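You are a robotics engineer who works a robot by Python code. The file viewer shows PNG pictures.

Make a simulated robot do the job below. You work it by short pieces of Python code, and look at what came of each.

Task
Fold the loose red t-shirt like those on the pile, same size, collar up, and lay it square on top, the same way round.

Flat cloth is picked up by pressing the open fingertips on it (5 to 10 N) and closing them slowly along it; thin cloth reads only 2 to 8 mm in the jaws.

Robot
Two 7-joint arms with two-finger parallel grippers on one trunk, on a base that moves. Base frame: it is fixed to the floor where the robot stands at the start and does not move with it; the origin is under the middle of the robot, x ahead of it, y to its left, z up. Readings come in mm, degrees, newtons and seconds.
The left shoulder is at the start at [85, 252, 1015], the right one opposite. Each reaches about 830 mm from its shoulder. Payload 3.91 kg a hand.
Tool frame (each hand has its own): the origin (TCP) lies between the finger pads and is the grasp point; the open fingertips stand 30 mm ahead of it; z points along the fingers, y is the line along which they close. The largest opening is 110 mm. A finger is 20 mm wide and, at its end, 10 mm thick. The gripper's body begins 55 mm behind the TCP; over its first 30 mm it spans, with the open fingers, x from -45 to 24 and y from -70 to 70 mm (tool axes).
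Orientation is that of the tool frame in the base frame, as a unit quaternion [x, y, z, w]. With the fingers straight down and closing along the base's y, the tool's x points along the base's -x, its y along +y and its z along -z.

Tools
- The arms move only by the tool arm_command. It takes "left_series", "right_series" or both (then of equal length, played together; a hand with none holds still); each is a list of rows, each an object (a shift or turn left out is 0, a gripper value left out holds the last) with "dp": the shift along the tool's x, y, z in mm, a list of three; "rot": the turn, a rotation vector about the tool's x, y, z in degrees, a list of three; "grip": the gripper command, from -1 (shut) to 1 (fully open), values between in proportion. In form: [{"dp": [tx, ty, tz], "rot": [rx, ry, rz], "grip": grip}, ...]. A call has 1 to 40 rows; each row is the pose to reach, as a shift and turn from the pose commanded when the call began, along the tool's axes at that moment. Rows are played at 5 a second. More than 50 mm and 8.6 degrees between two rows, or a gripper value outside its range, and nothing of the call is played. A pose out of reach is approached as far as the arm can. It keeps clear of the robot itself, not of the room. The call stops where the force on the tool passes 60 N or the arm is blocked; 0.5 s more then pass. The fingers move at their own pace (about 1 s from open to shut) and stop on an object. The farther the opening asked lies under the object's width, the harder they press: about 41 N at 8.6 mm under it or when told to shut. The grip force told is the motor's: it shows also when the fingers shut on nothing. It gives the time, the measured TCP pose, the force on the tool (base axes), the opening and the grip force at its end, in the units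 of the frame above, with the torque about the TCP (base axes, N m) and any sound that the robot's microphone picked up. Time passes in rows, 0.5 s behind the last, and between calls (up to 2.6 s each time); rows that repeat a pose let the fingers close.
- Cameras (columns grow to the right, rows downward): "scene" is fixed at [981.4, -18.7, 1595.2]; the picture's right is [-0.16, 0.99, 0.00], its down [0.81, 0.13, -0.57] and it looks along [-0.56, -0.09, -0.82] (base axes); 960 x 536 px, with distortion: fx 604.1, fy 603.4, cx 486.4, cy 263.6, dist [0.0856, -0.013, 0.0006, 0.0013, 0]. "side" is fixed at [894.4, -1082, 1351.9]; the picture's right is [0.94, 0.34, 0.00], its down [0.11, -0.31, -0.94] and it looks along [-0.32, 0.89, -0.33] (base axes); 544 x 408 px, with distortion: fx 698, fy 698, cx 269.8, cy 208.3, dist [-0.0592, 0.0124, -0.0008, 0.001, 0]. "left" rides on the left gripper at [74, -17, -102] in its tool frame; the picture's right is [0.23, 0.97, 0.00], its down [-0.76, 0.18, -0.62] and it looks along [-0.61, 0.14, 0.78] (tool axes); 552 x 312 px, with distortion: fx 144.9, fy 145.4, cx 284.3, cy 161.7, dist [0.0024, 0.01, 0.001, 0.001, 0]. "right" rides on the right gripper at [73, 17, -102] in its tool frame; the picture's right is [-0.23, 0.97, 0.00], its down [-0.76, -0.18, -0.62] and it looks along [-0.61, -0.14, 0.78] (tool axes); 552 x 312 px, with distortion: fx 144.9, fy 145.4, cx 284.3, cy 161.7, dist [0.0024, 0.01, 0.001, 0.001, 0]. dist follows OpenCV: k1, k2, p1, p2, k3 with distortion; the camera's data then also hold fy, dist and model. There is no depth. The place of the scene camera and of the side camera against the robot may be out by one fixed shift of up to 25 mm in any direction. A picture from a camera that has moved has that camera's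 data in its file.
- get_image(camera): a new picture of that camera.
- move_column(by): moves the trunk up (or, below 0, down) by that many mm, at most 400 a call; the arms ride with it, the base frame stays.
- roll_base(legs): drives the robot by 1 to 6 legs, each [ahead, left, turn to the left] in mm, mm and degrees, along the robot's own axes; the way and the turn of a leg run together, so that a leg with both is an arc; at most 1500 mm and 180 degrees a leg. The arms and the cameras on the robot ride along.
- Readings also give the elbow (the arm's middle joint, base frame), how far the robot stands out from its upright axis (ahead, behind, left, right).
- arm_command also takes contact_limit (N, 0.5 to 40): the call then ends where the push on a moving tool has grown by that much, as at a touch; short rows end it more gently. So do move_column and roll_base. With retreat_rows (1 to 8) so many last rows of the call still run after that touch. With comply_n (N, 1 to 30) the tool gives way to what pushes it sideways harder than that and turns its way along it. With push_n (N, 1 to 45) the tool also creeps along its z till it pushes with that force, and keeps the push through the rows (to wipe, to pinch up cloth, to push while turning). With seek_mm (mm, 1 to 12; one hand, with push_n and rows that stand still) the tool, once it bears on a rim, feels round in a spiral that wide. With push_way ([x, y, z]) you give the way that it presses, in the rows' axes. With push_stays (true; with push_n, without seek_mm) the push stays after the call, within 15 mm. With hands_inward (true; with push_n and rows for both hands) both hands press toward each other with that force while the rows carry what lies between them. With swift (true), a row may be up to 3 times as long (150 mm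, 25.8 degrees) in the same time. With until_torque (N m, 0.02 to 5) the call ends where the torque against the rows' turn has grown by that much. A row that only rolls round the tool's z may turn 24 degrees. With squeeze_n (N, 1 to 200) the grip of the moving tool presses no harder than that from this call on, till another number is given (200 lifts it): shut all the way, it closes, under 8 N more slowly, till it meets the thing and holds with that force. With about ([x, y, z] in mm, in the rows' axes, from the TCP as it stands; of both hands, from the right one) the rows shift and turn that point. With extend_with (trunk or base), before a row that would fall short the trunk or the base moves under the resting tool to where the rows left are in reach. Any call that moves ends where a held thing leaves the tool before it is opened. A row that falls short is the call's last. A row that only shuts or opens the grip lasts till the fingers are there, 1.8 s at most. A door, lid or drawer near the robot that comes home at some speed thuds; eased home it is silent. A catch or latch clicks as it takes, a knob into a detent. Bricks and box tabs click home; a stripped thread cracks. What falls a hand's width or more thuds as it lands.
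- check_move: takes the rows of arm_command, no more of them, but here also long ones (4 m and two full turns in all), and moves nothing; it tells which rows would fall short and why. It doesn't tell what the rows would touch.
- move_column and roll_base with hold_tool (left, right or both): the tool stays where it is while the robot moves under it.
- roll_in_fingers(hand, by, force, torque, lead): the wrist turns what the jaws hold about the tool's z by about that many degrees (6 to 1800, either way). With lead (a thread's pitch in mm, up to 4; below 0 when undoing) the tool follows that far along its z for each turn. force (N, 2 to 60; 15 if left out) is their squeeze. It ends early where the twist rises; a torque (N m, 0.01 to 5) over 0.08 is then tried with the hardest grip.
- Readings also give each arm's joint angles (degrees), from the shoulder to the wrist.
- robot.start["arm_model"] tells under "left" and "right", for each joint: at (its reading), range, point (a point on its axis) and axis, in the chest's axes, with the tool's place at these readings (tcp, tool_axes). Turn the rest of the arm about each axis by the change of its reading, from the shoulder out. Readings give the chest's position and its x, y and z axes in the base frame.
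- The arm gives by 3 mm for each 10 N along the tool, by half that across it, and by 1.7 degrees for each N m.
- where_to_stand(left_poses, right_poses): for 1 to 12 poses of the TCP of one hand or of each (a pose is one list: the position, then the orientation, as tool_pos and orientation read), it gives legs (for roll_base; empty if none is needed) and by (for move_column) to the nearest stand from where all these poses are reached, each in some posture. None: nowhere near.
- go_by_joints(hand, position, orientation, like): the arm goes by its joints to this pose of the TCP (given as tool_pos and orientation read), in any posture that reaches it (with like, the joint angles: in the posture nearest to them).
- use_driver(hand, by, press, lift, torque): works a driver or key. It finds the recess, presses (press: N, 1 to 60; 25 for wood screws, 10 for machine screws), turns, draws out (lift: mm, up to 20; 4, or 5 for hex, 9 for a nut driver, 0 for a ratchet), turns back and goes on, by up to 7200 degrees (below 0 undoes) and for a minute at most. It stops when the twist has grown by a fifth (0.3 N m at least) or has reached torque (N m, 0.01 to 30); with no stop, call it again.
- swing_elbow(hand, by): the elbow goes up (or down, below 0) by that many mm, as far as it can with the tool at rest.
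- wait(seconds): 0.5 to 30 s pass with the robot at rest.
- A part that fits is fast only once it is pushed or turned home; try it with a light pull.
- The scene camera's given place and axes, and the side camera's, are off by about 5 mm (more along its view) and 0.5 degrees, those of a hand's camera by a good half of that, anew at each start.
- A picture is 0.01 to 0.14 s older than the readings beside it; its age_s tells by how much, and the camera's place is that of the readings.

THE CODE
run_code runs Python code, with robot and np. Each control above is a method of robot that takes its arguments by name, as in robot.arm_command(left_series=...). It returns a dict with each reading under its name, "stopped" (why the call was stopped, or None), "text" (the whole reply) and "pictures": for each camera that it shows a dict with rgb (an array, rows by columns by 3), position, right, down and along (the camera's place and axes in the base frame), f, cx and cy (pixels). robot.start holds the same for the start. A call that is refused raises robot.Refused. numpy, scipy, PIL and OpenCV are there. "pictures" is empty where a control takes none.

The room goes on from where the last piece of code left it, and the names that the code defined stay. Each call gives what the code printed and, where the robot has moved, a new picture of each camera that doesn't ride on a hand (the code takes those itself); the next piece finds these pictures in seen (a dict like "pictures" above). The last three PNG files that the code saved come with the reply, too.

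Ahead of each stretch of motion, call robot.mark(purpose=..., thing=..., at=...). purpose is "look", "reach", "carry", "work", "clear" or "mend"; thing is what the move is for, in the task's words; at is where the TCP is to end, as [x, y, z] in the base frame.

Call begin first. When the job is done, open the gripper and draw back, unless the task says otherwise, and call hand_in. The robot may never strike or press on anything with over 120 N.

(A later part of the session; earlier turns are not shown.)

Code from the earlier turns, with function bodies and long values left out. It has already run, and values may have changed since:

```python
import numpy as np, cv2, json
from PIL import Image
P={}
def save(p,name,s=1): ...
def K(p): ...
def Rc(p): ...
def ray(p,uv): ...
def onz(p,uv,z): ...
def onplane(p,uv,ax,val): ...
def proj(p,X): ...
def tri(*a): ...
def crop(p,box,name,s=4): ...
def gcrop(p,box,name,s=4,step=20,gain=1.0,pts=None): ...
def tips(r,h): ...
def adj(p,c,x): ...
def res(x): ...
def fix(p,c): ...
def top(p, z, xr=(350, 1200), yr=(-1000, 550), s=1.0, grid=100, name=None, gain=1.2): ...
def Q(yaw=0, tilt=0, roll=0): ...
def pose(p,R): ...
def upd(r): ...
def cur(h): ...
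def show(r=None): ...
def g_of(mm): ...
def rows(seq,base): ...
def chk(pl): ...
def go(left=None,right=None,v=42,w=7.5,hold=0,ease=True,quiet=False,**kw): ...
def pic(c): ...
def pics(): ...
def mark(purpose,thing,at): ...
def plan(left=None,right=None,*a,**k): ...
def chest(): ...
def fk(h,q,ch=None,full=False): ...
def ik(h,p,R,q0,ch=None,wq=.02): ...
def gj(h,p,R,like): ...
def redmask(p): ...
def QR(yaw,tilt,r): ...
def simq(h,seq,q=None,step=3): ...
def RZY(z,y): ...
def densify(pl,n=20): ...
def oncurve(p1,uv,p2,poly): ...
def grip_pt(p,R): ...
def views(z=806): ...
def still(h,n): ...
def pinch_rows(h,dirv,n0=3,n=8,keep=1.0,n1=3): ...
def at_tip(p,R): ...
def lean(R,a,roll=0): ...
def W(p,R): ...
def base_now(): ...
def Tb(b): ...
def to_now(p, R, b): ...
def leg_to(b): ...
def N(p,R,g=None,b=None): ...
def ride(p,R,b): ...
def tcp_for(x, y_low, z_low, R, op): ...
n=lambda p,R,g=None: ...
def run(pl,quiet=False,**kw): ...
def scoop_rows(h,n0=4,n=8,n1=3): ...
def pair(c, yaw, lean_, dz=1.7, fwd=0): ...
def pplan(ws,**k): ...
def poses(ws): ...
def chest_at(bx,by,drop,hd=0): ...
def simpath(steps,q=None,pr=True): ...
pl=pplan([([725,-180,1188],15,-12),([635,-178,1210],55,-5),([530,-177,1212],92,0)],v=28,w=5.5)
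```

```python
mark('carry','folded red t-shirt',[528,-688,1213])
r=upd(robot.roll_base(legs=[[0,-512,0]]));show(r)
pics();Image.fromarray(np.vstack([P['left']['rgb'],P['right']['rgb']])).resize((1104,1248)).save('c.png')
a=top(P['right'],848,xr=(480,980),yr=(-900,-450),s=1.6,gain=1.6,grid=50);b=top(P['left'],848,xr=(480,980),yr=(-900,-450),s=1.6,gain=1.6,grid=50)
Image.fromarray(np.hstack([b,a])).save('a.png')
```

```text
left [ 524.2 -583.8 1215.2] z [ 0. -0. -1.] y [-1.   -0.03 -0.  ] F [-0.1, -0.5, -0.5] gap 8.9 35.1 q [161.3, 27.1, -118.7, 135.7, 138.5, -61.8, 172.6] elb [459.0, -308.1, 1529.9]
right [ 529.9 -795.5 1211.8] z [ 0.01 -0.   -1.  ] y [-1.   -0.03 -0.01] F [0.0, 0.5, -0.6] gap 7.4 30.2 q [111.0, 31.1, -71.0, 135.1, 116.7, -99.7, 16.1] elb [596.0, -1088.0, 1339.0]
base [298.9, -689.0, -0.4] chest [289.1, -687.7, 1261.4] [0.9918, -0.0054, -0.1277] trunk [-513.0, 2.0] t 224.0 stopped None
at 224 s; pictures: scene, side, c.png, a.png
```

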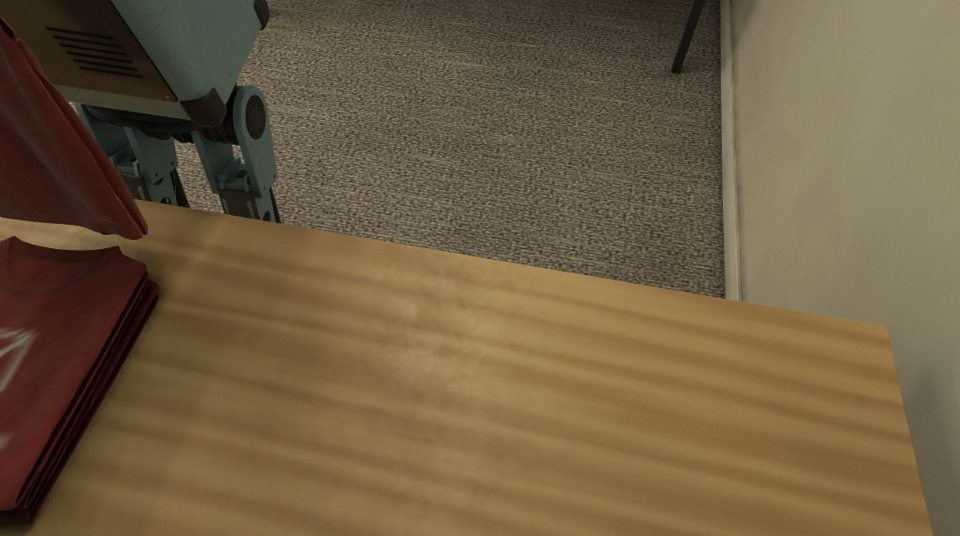

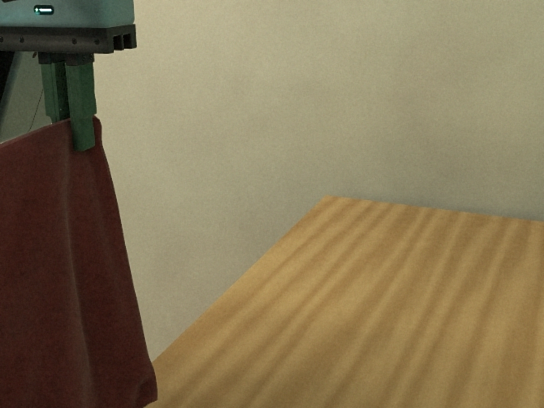

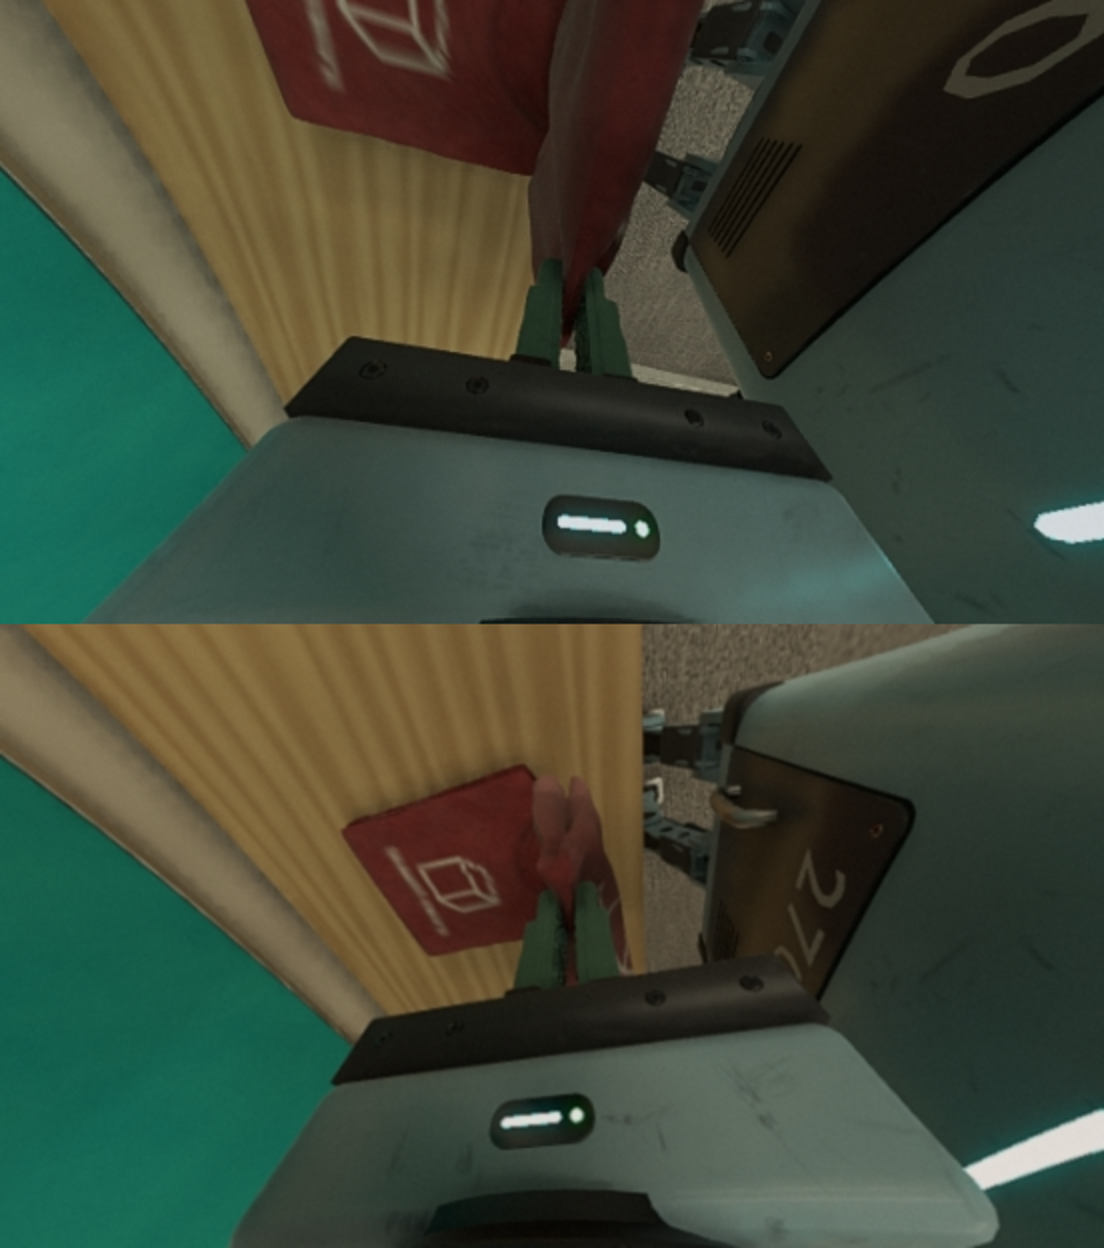

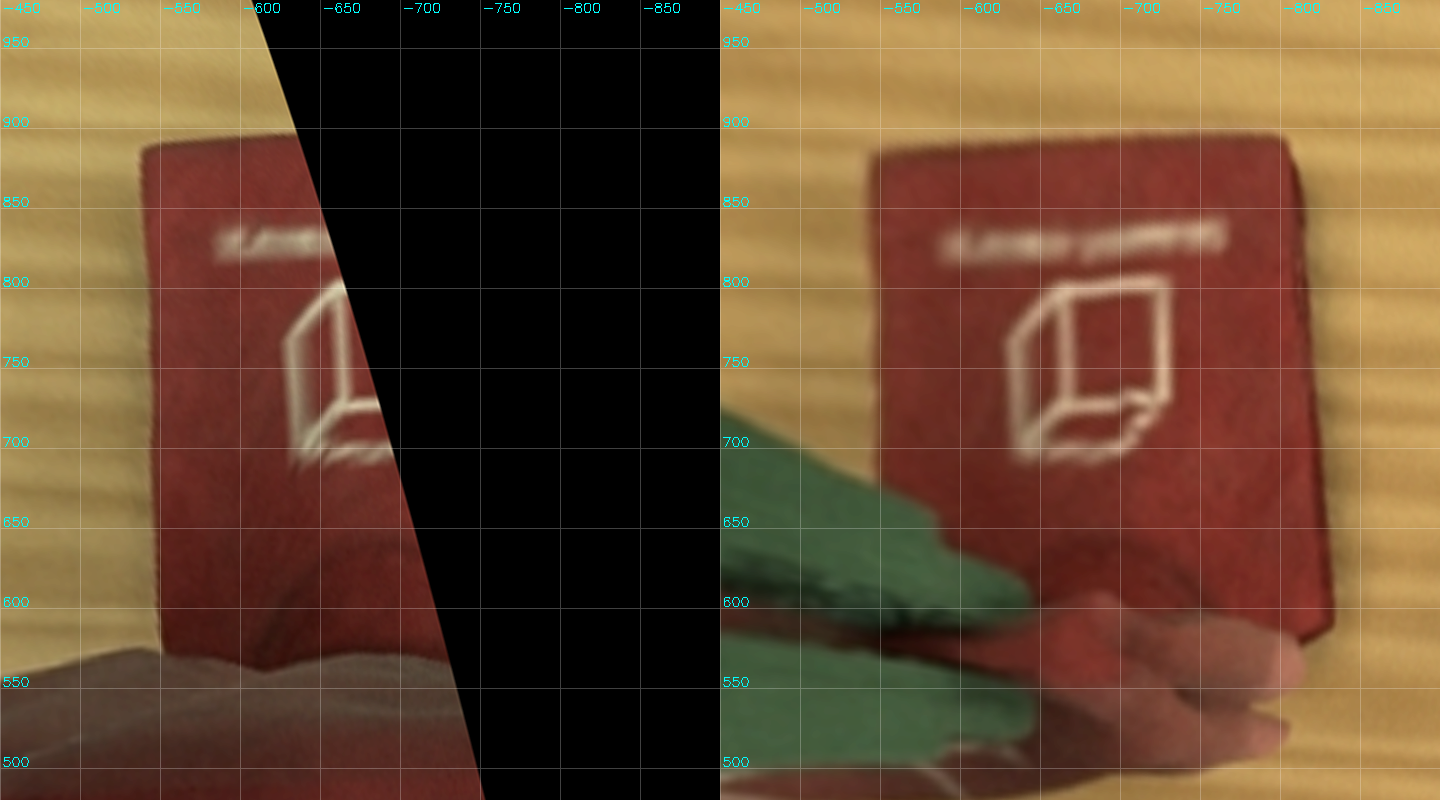

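```python
ws=[([528,-694,1181],91.8,0),([547,-695,1158],92,0),([594,-692,1132],92.5,2),([647,-689,1098],93,5),([708,-686,1046],93.5,9),([768,-682,992],93.5,12)]
pl=pplan(ws,v=17);r=chk(pl)
if 'every' in r['text']:
    mark('carry','folded red t-shirt',[768,-682,992])
    r=run(pl)
    pics();Image.fromarray(np.vstack([P['left']['rgb'],P['right']['rgb']])).resize((1104,1248)).save('c.png')
    gcrop(P['scene'],(0,100,260,536),'a.png',s=2.5,gain=1.8)
```

```text
23 rows: every row is in reach
left [ 761.1 -576.7  993.4] z [-0.2  -0.01 -0.98] y [-0.98 -0.06  0.2 ] F [-1.2, -0.4, -0.3] gap 8.7 33.9 q [112.8, 16.5, -128.7, 84.2, 122.3, -65.4, 145.3] elb [628.9, -364.8, 1328.0]
right [ 773.9 -787.4  989.8] z [-0.21 -0.01 -0.98] y [-0.98 -0.06  0.21] F [-0.5, 0.6, 0.1] gap 7.4 30.2 q [87.3, 20.2, -89.0, 77.9, 91.1, -92.7, -36.1] elb [624.9, -1027.9, 1204.0]
base [298.9, -688.9, -0.4] chest [289.0, -687.2, 1261.5] [0.992, -0.0054, -0.1265] trunk [-513.0, 2.0] t 229.3 stopped None
  > left joints allow a turn about the tool's z of: [320.0, -40.0]
  > right joints allow a turn about the tool's z of: [210.0, -130.0]
at 229 s; pictures: scene, side, c.png, a.png
```

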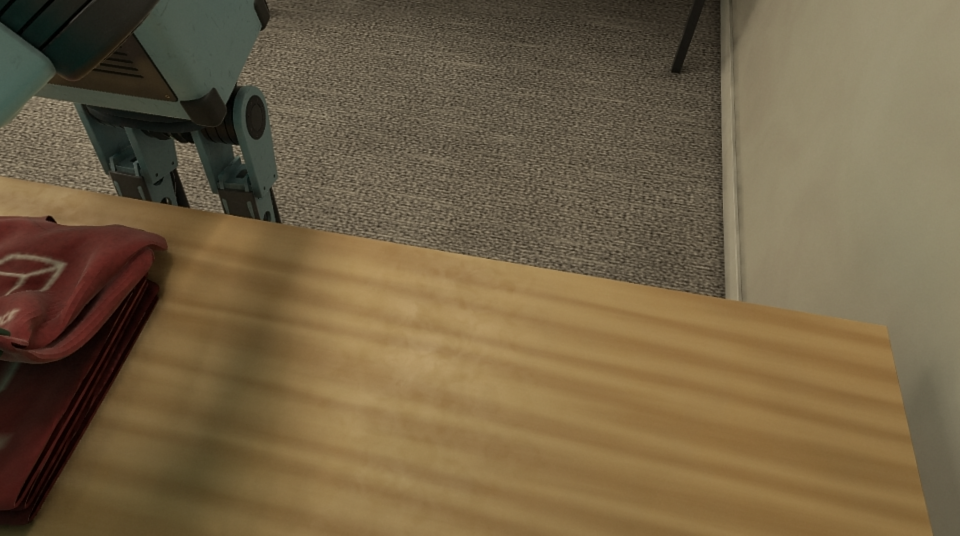

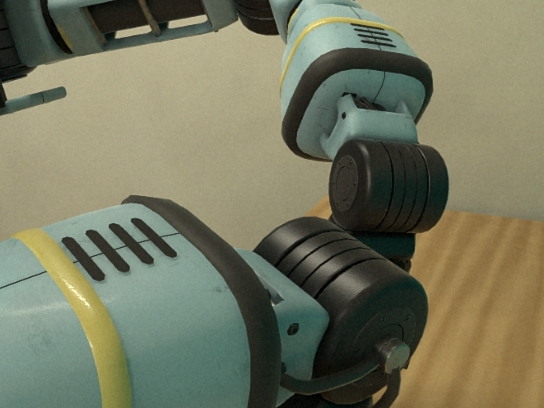

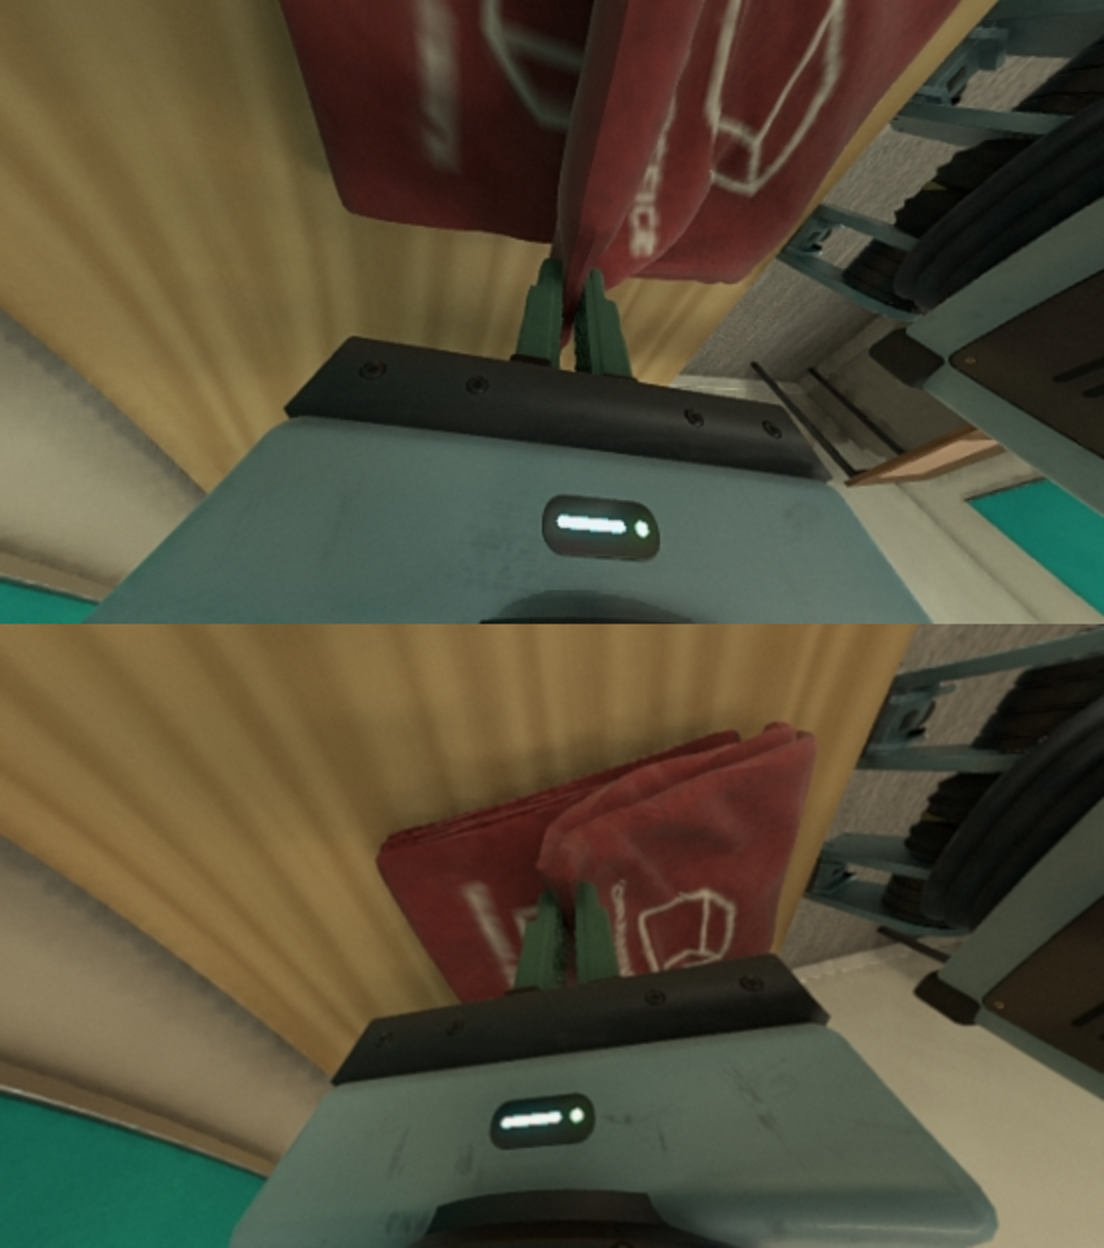

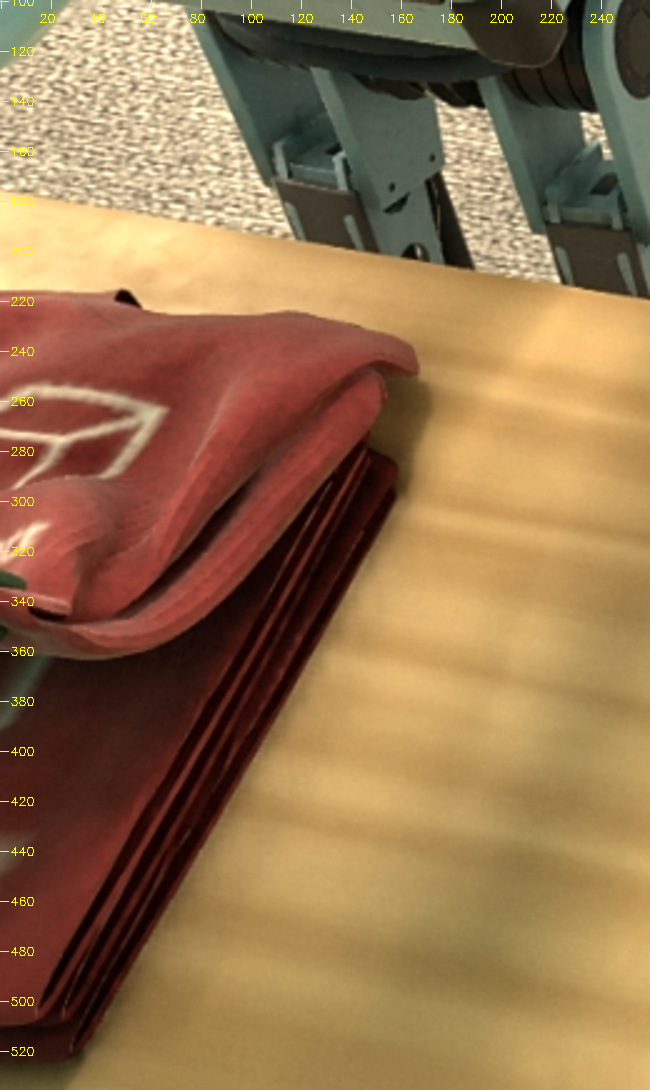

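```python
a=top(P['right'],855,xr=(430,950),yr=(-900,-450),s=1.6,gain=1.6,grid=50);b=top(P['left'],855,xr=(430,950),yr=(-900,-450),s=1.6,gain=1.6,grid=50)
Image.fromarray(np.hstack([b,a])).save('a.png')
top(P['scene'],855,xr=(430,950),yr=(-900,-450),s=1.6,gain=1.6,grid=50,name='b.png');gcrop(P['right'],(170,30,430,200),'c.png',s=5,gain=1.7)
print(P['left']['position'],P['right']['position'])
```

```text
[ 802.  -648.7 1090. ] [ 783.9 -859.3 1092.9]
at 229 s; pictures: a.png, b.png, c.png
```

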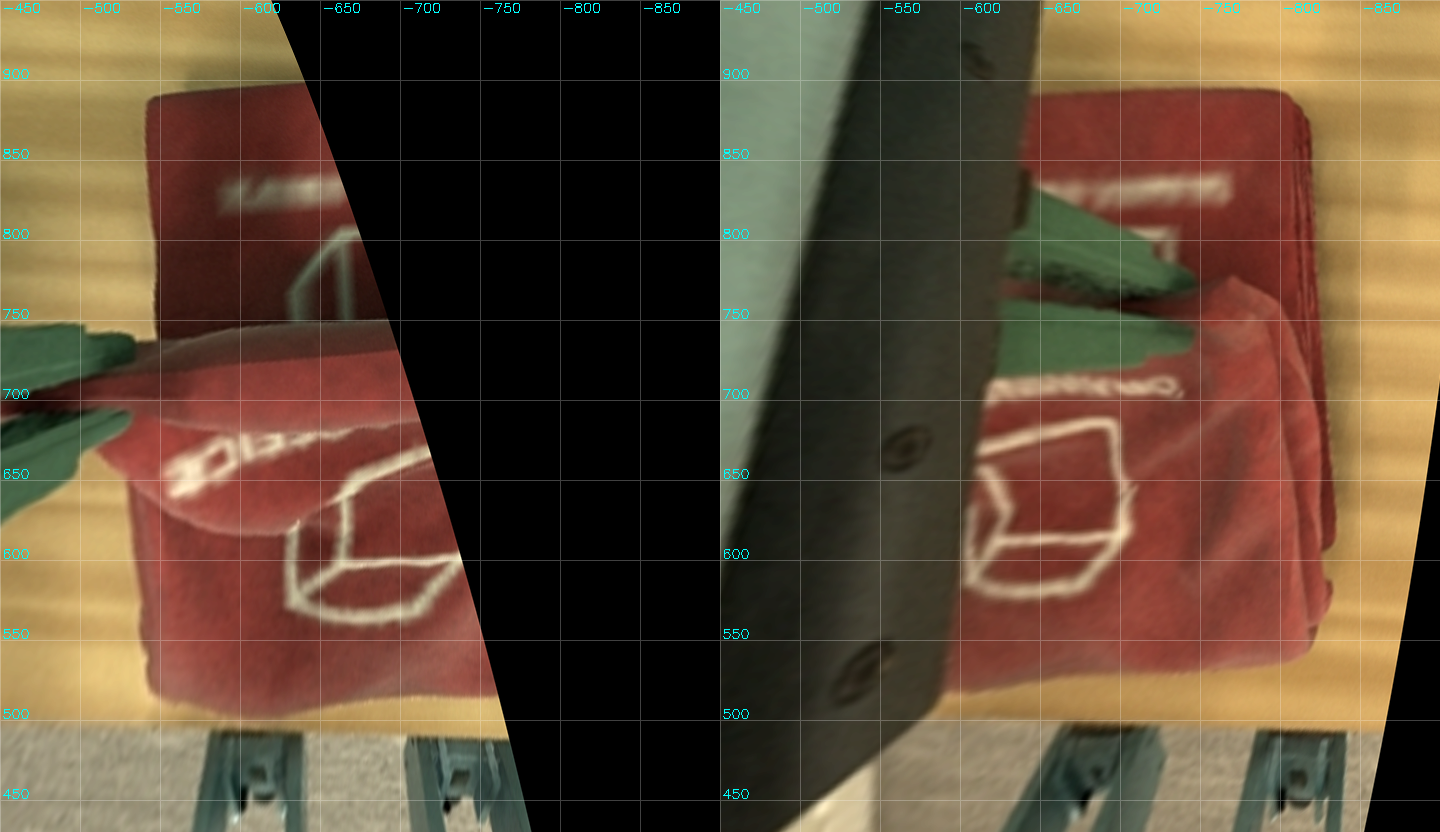

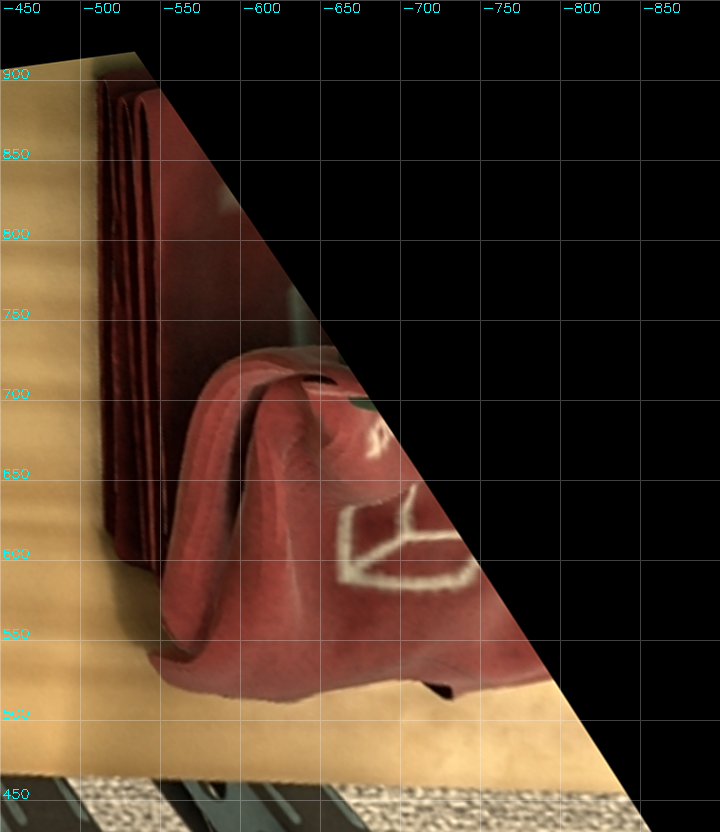

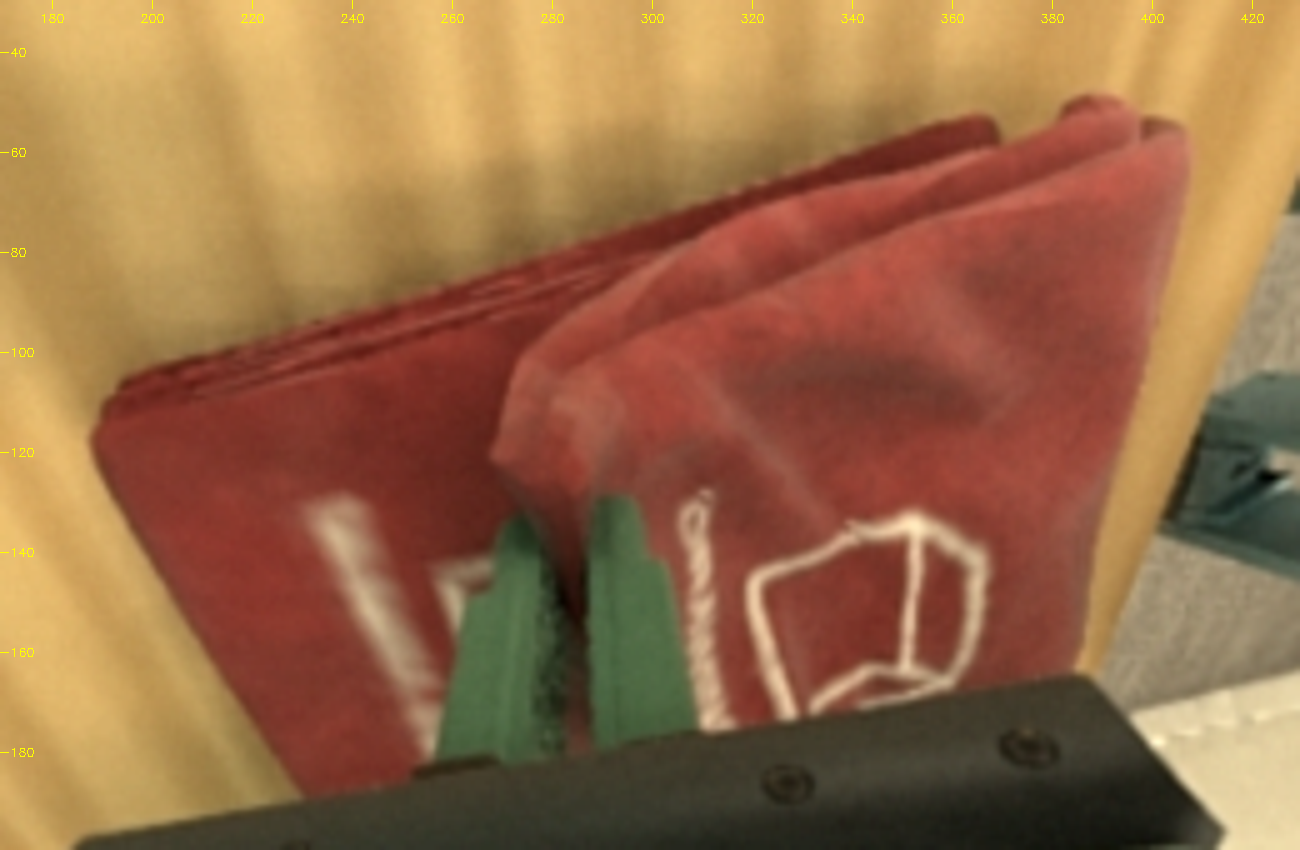

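```python
mark('carry','folded red t-shirt',[768,-682,992])
r=upd(robot.move_column(by=-165,hold_tool='both'));show(r)
for le in (25,28,32):
    ws=[([815,-679,958],93.5,17),([850,-677,920],93.5,le-3),([862+30*np.sin(np.radians(le)),-676,870+30*np.cos(np.radians(le))],93.5,le)]
    pl=pplan(ws,v=14);r=chk(pl)
```

```text
left [ 761.7 -576.4  995. ] z [-0.21 -0.01 -0.98] y [-0.98 -0.06  0.21] F [-1.1, -0.2, -0.4] gap 8.7 34.3 q [153.6, 26.4, -115.9, 101.0, 128.6, -80.8, 155.8] elb [648.0, -313.0, 1241.0]
right [ 774.7 -786.9  991.5] z [-0.21 -0.01 -0.98] y [-0.98 -0.06  0.21] F [-0.5, 0.6, 0.1] gap 7.4 30.3 q [120.0, 24.5, -73.0, 96.1, 102.8, -110.9, -18.3] elb [691.0, -1053.1, 1089.1]
base [298.9, -688.9, -0.4] chest [361.2, -687.3, 1094.7] [0.8586, -0.0047, -0.5126] trunk [-348.0, 167.0] t 232.2 stopped None
13 rows: every row is in reach
13 rows: every row is in reach
13 rows: every row is in reach
at 232 s; pictures: scene, side
```

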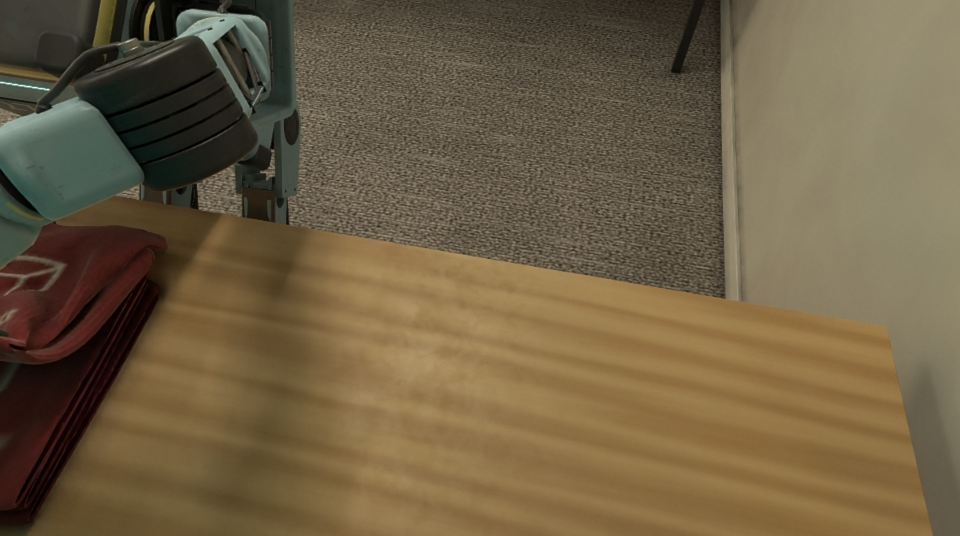

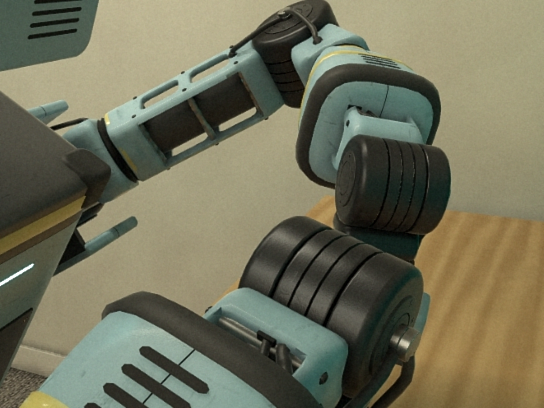

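```python
le=30
ws=[([815,-679,960],93.5,17),([848,-677,922],93.5,26),([854+30*np.sin(np.radians(le)),-676,873+30*np.cos(np.radians(le))],93.5,le)]
mark('carry','folded red t-shirt',ws[-1][0])
r=run(pplan(ws,v=13))
def look(z=862):
    pics();Image.fromarray(np.vstack([P['left']['rgb'],P['right']['rgb']])).resize((1104,1248)).save('c.png')
    a=top(P['right'],z,xr=(450,970),yr=(-900,-450),s=1.4,gain=1.6,grid=50);b=top(P['left'],z,xr=(450,970),yr=(-900,-450),s=1.4,gain=1.6,grid=50);c=top(P['scene'],z,xr=(450,970),yr=(-850,-450),s=1.4,gain=1.6,grid=50)
    Image.fromarray(np.hstack([c,b,a])).save('a.png');gcrop(P['scene'],(0,180,260,536),'b.png',s=3,gain=1.8)
look()
```

```text
left [ 860.9 -570.7  902.4] z [-0.51 -0.04 -0.86] y [-0.86 -0.05  0.51] F [-6.1, 0.3, 7.6] gap 9.0 35.6 q [131.2, 11.7, -117.4, 56.0, 133.9, -98.4, 131.4] elb [708.1, -396.0, 1130.0]
right [ 873.4 -781.6  898.4] z [-0.5  -0.03 -0.86] y [-0.86 -0.06  0.51] F [-3.9, 1.5, 4.7] gap 7.7 30.9 q [120.0, 5.4, -93.6, 44.1, 110.1, -111.5, -52.6] elb [711.1, -943.0, 1077.1]
base [298.8, -688.8, -0.4] chest [359.8, -687.3, 1094.9] [0.8592, -0.0047, -0.5116] trunk [-348.0, 167.0] t 235.5 stopped None
  > left joints allow a turn about the tool's z of: [310.0, -50.0]
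  > right joints allow a turn about the tool's z of: [230.0, -120.0]
at 235 s; pictures: scene, side, c.png, a.png, b.png
```

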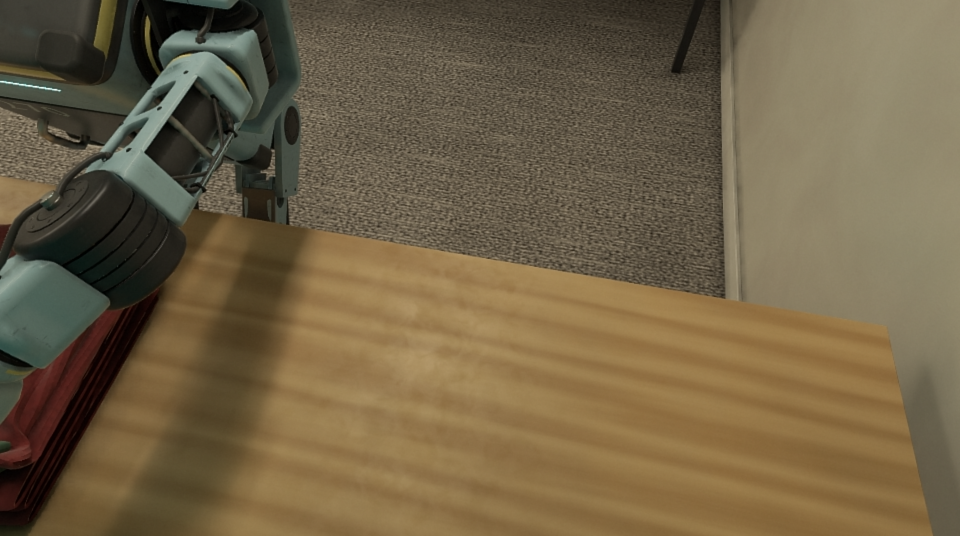

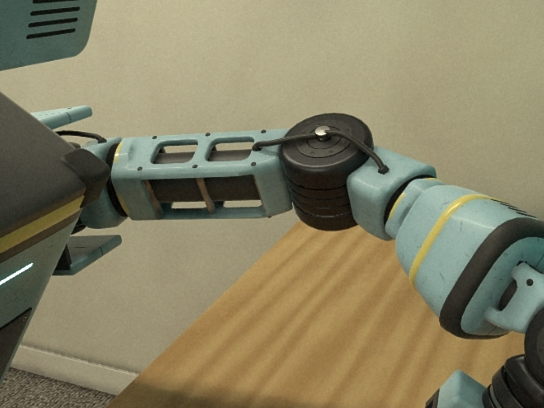

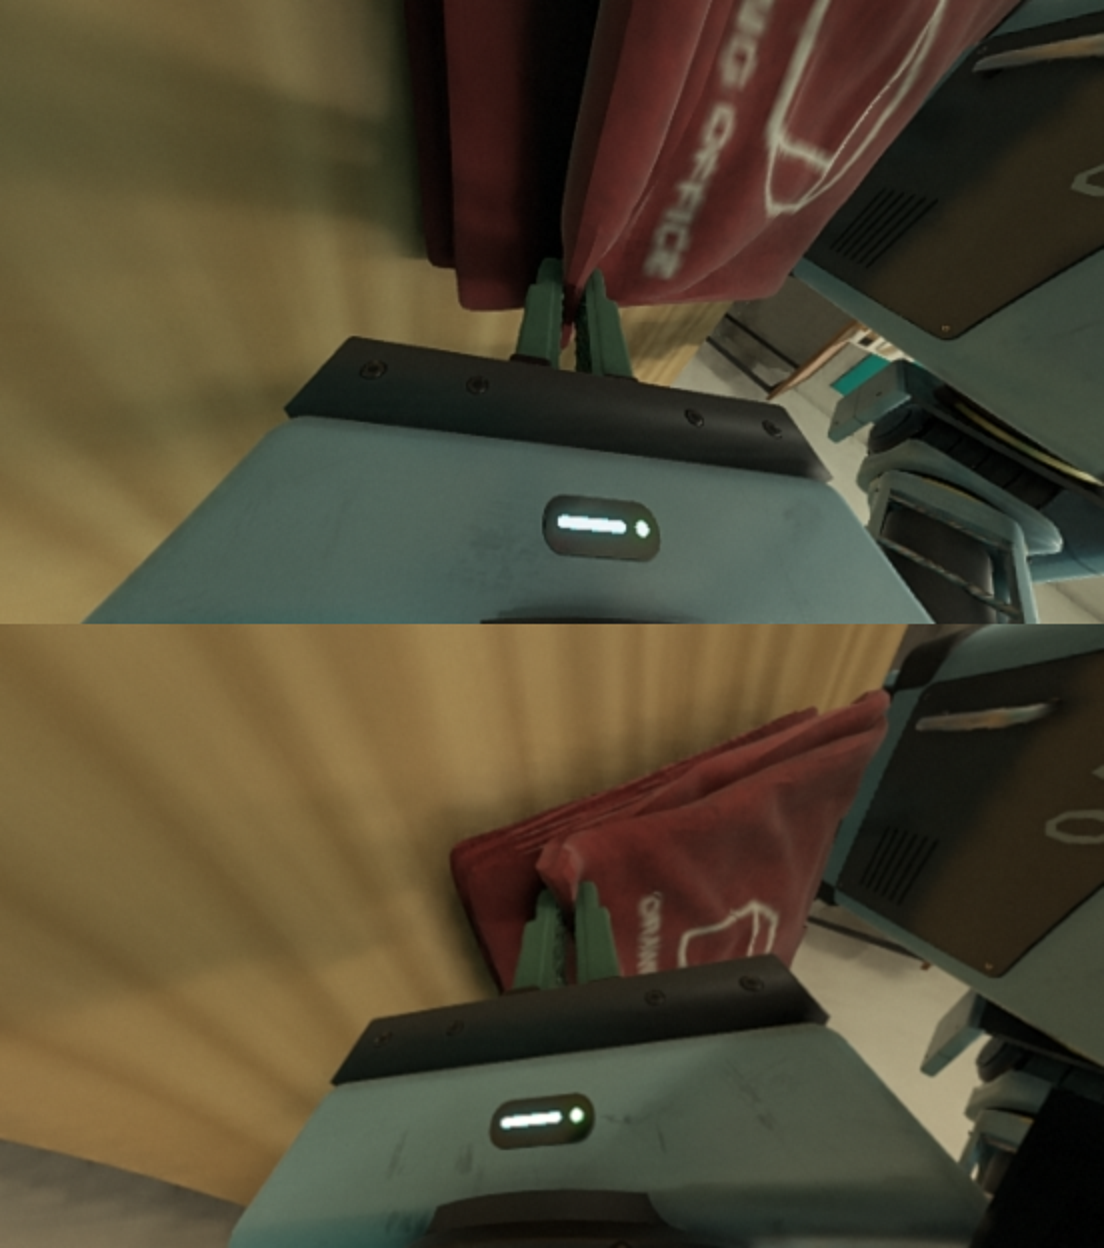

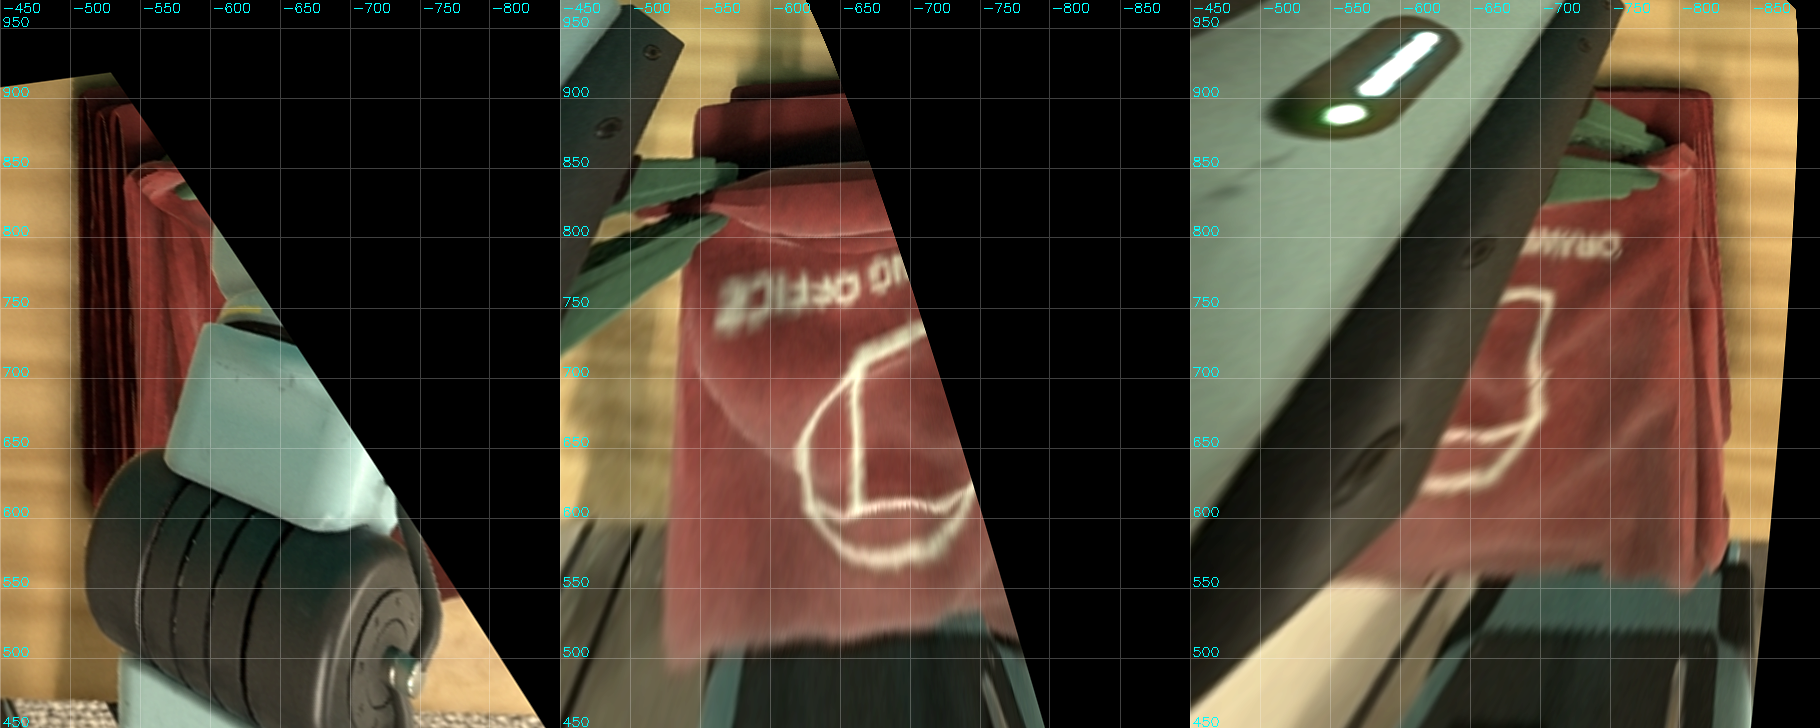

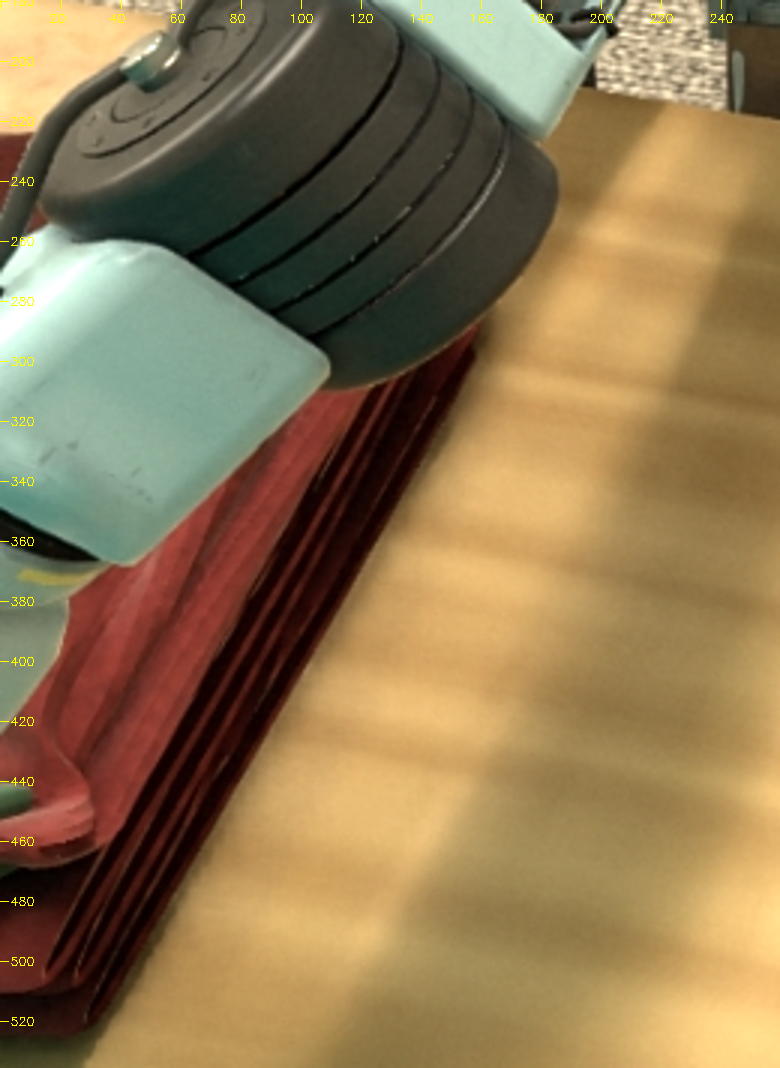

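```python
gcrop(P['left'],(200,0,520,190),'a.png',s=4.5,gain=1.8);gcrop(P['right'],(210,20,470,200),'b.png',s=5,gain=1.8)
PL1={k:P[k] for k in P};print(P['left']['position'],P['right']['position'])
```

```text
[ 930.6 -640.2  982.1] [ 915.7 -851.6  994.5]
at 235 s; pictures: a.png, b.png
```

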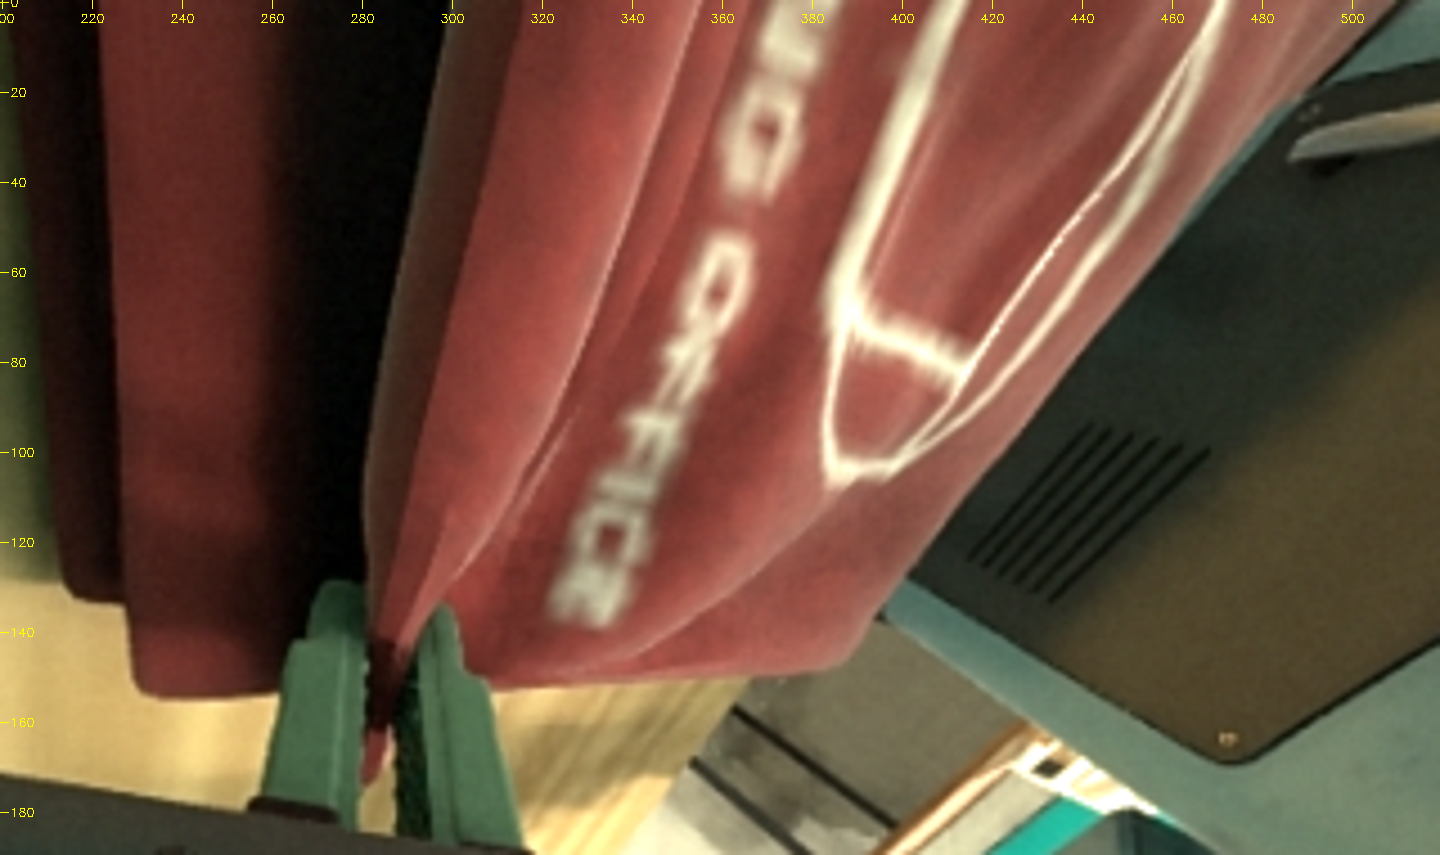

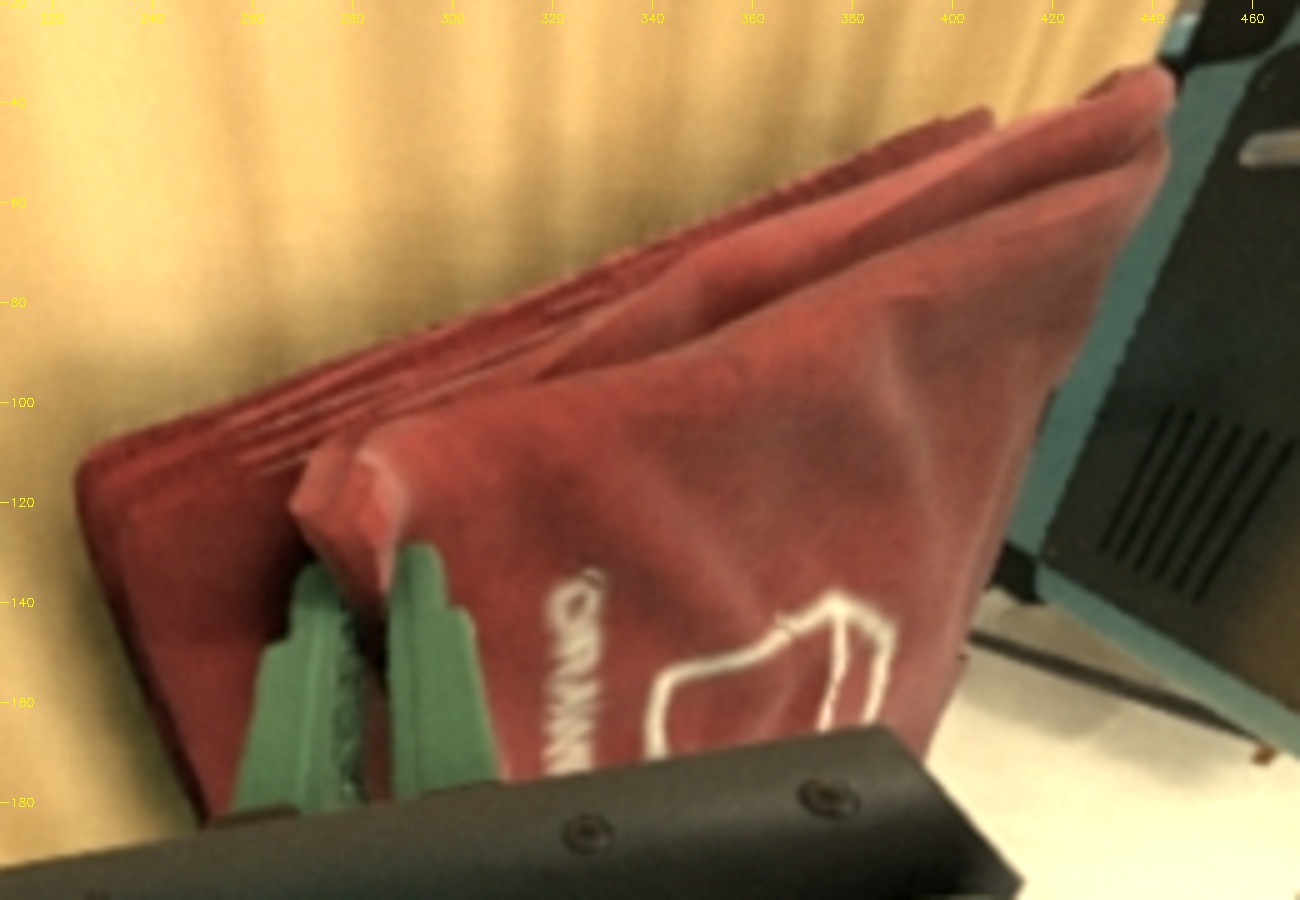

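```python
for n,uv,y in [('cube far right (pile 804)',(342,157),-727),('cube near right (pile 730)',(377,139),-729),('cube top right (pile 700)',(387,146),-705),('text start (pile 833)',(324,136),-766),('hem right corner',(443,36),-824),('shoulder right',(442,52),-818),('fold corner',(268,122),-810),('pile far right',(234,122),-806),('pile low near',(407,42),-833)]:
    print(n,onplane(P['right'],uv,1,y).round())
for n,uv,y in [('text end (pile 825)',(330,138),-586),('shoulder left',(386,147),-548),('pile far left',(230,153),-539),('pile2',(214,132),-539),('fold corner',(282,172),-538)]:
    print(n,onplane(P['left'],uv,1,y).round())
print(tri((P['left'],(230,153)),(P['scene'],(17,506))))
print(onz(P['scene'],(3,225),890).round(),onz(P['scene'],(30,455),880).round())
```

```text
cube far right (pile 804) [ 784. -727.  883.]
cube near right (pile 730) [ 718. -729.  887.]
cube top right (pile 700) [ 689. -705.  890.]
text start (pile 833) [ 808. -766.  875.]
hem right corner [ 510. -824.  839.]
shoulder right [ 643. -818.  895.]
fold corner [ 877. -810.  886.]
pile far right [ 897. -806.  844.]
pile low near [ 635. -833.  850.]
text end (pile 825) [ 804. -586.  899.]
shoulder left [ 579. -548.  884.]
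pile far left [ 889. -539.  848.]
pile2 [ 897. -539.  801.]
fold corner [ 843. -538.  890.]
(array([ 888.8, -539.2,  848.5]), [0.5, 0.5])
[ 561. -744.  890.] [ 842. -535.  880.]
at 235 s; pictures: none, as the robot has not moved
```

```python
def tipw(x,y,z,le,yaw=93.5): return ([x+30*np.sin(np.radians(le)),y,z+30*np.cos(np.radians(le))],yaw,le)
ws=[tipw(858,-676,881,29),tipw(873,-675.5,879,27)]
pl=pplan(ws,v=6);r=chk(pl)
if 'every' in r['text']:
    mark('carry','folded red t-shirt',ws[-1][0]);r=run(pl);look(860)
```

```text
6 rows: every row is in reach
left [ 880.4 -570.2  905.9] z [-0.45 -0.03 -0.89] y [-0.89 -0.06  0.45] F [-4.5, 0.0, 3.7] gap 8.7 33.9 q [131.4, 10.1, -117.3, 52.1, 131.4, -97.9, 129.9] elb [709.3, -405.1, 1131.0]
right [ 893.6 -780.8  902.4] z [-0.45 -0.03 -0.89] y [-0.89 -0.05  0.45] F [-2.5, 1.0, 1.7] gap 7.5 30.0 q [120.8, 2.4, -93.7, 37.4, 107.5, -110.7, -56.2] elb [710.8, -924.8, 1082.1]
base [298.9, -688.9, -0.4] chest [360.6, -687.4, 1094.5] [0.8588, -0.0047, -0.5122] trunk [-348.0, 167.0] t 237.2 stopped None
  > left joints allow a turn about the tool's z of: [310.0, -50.0]
  > right joints allow a turn about the tool's z of: [230.0, -110.0]
at 237 s; pictures: scene, side, c.png, a.png, b.png
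```

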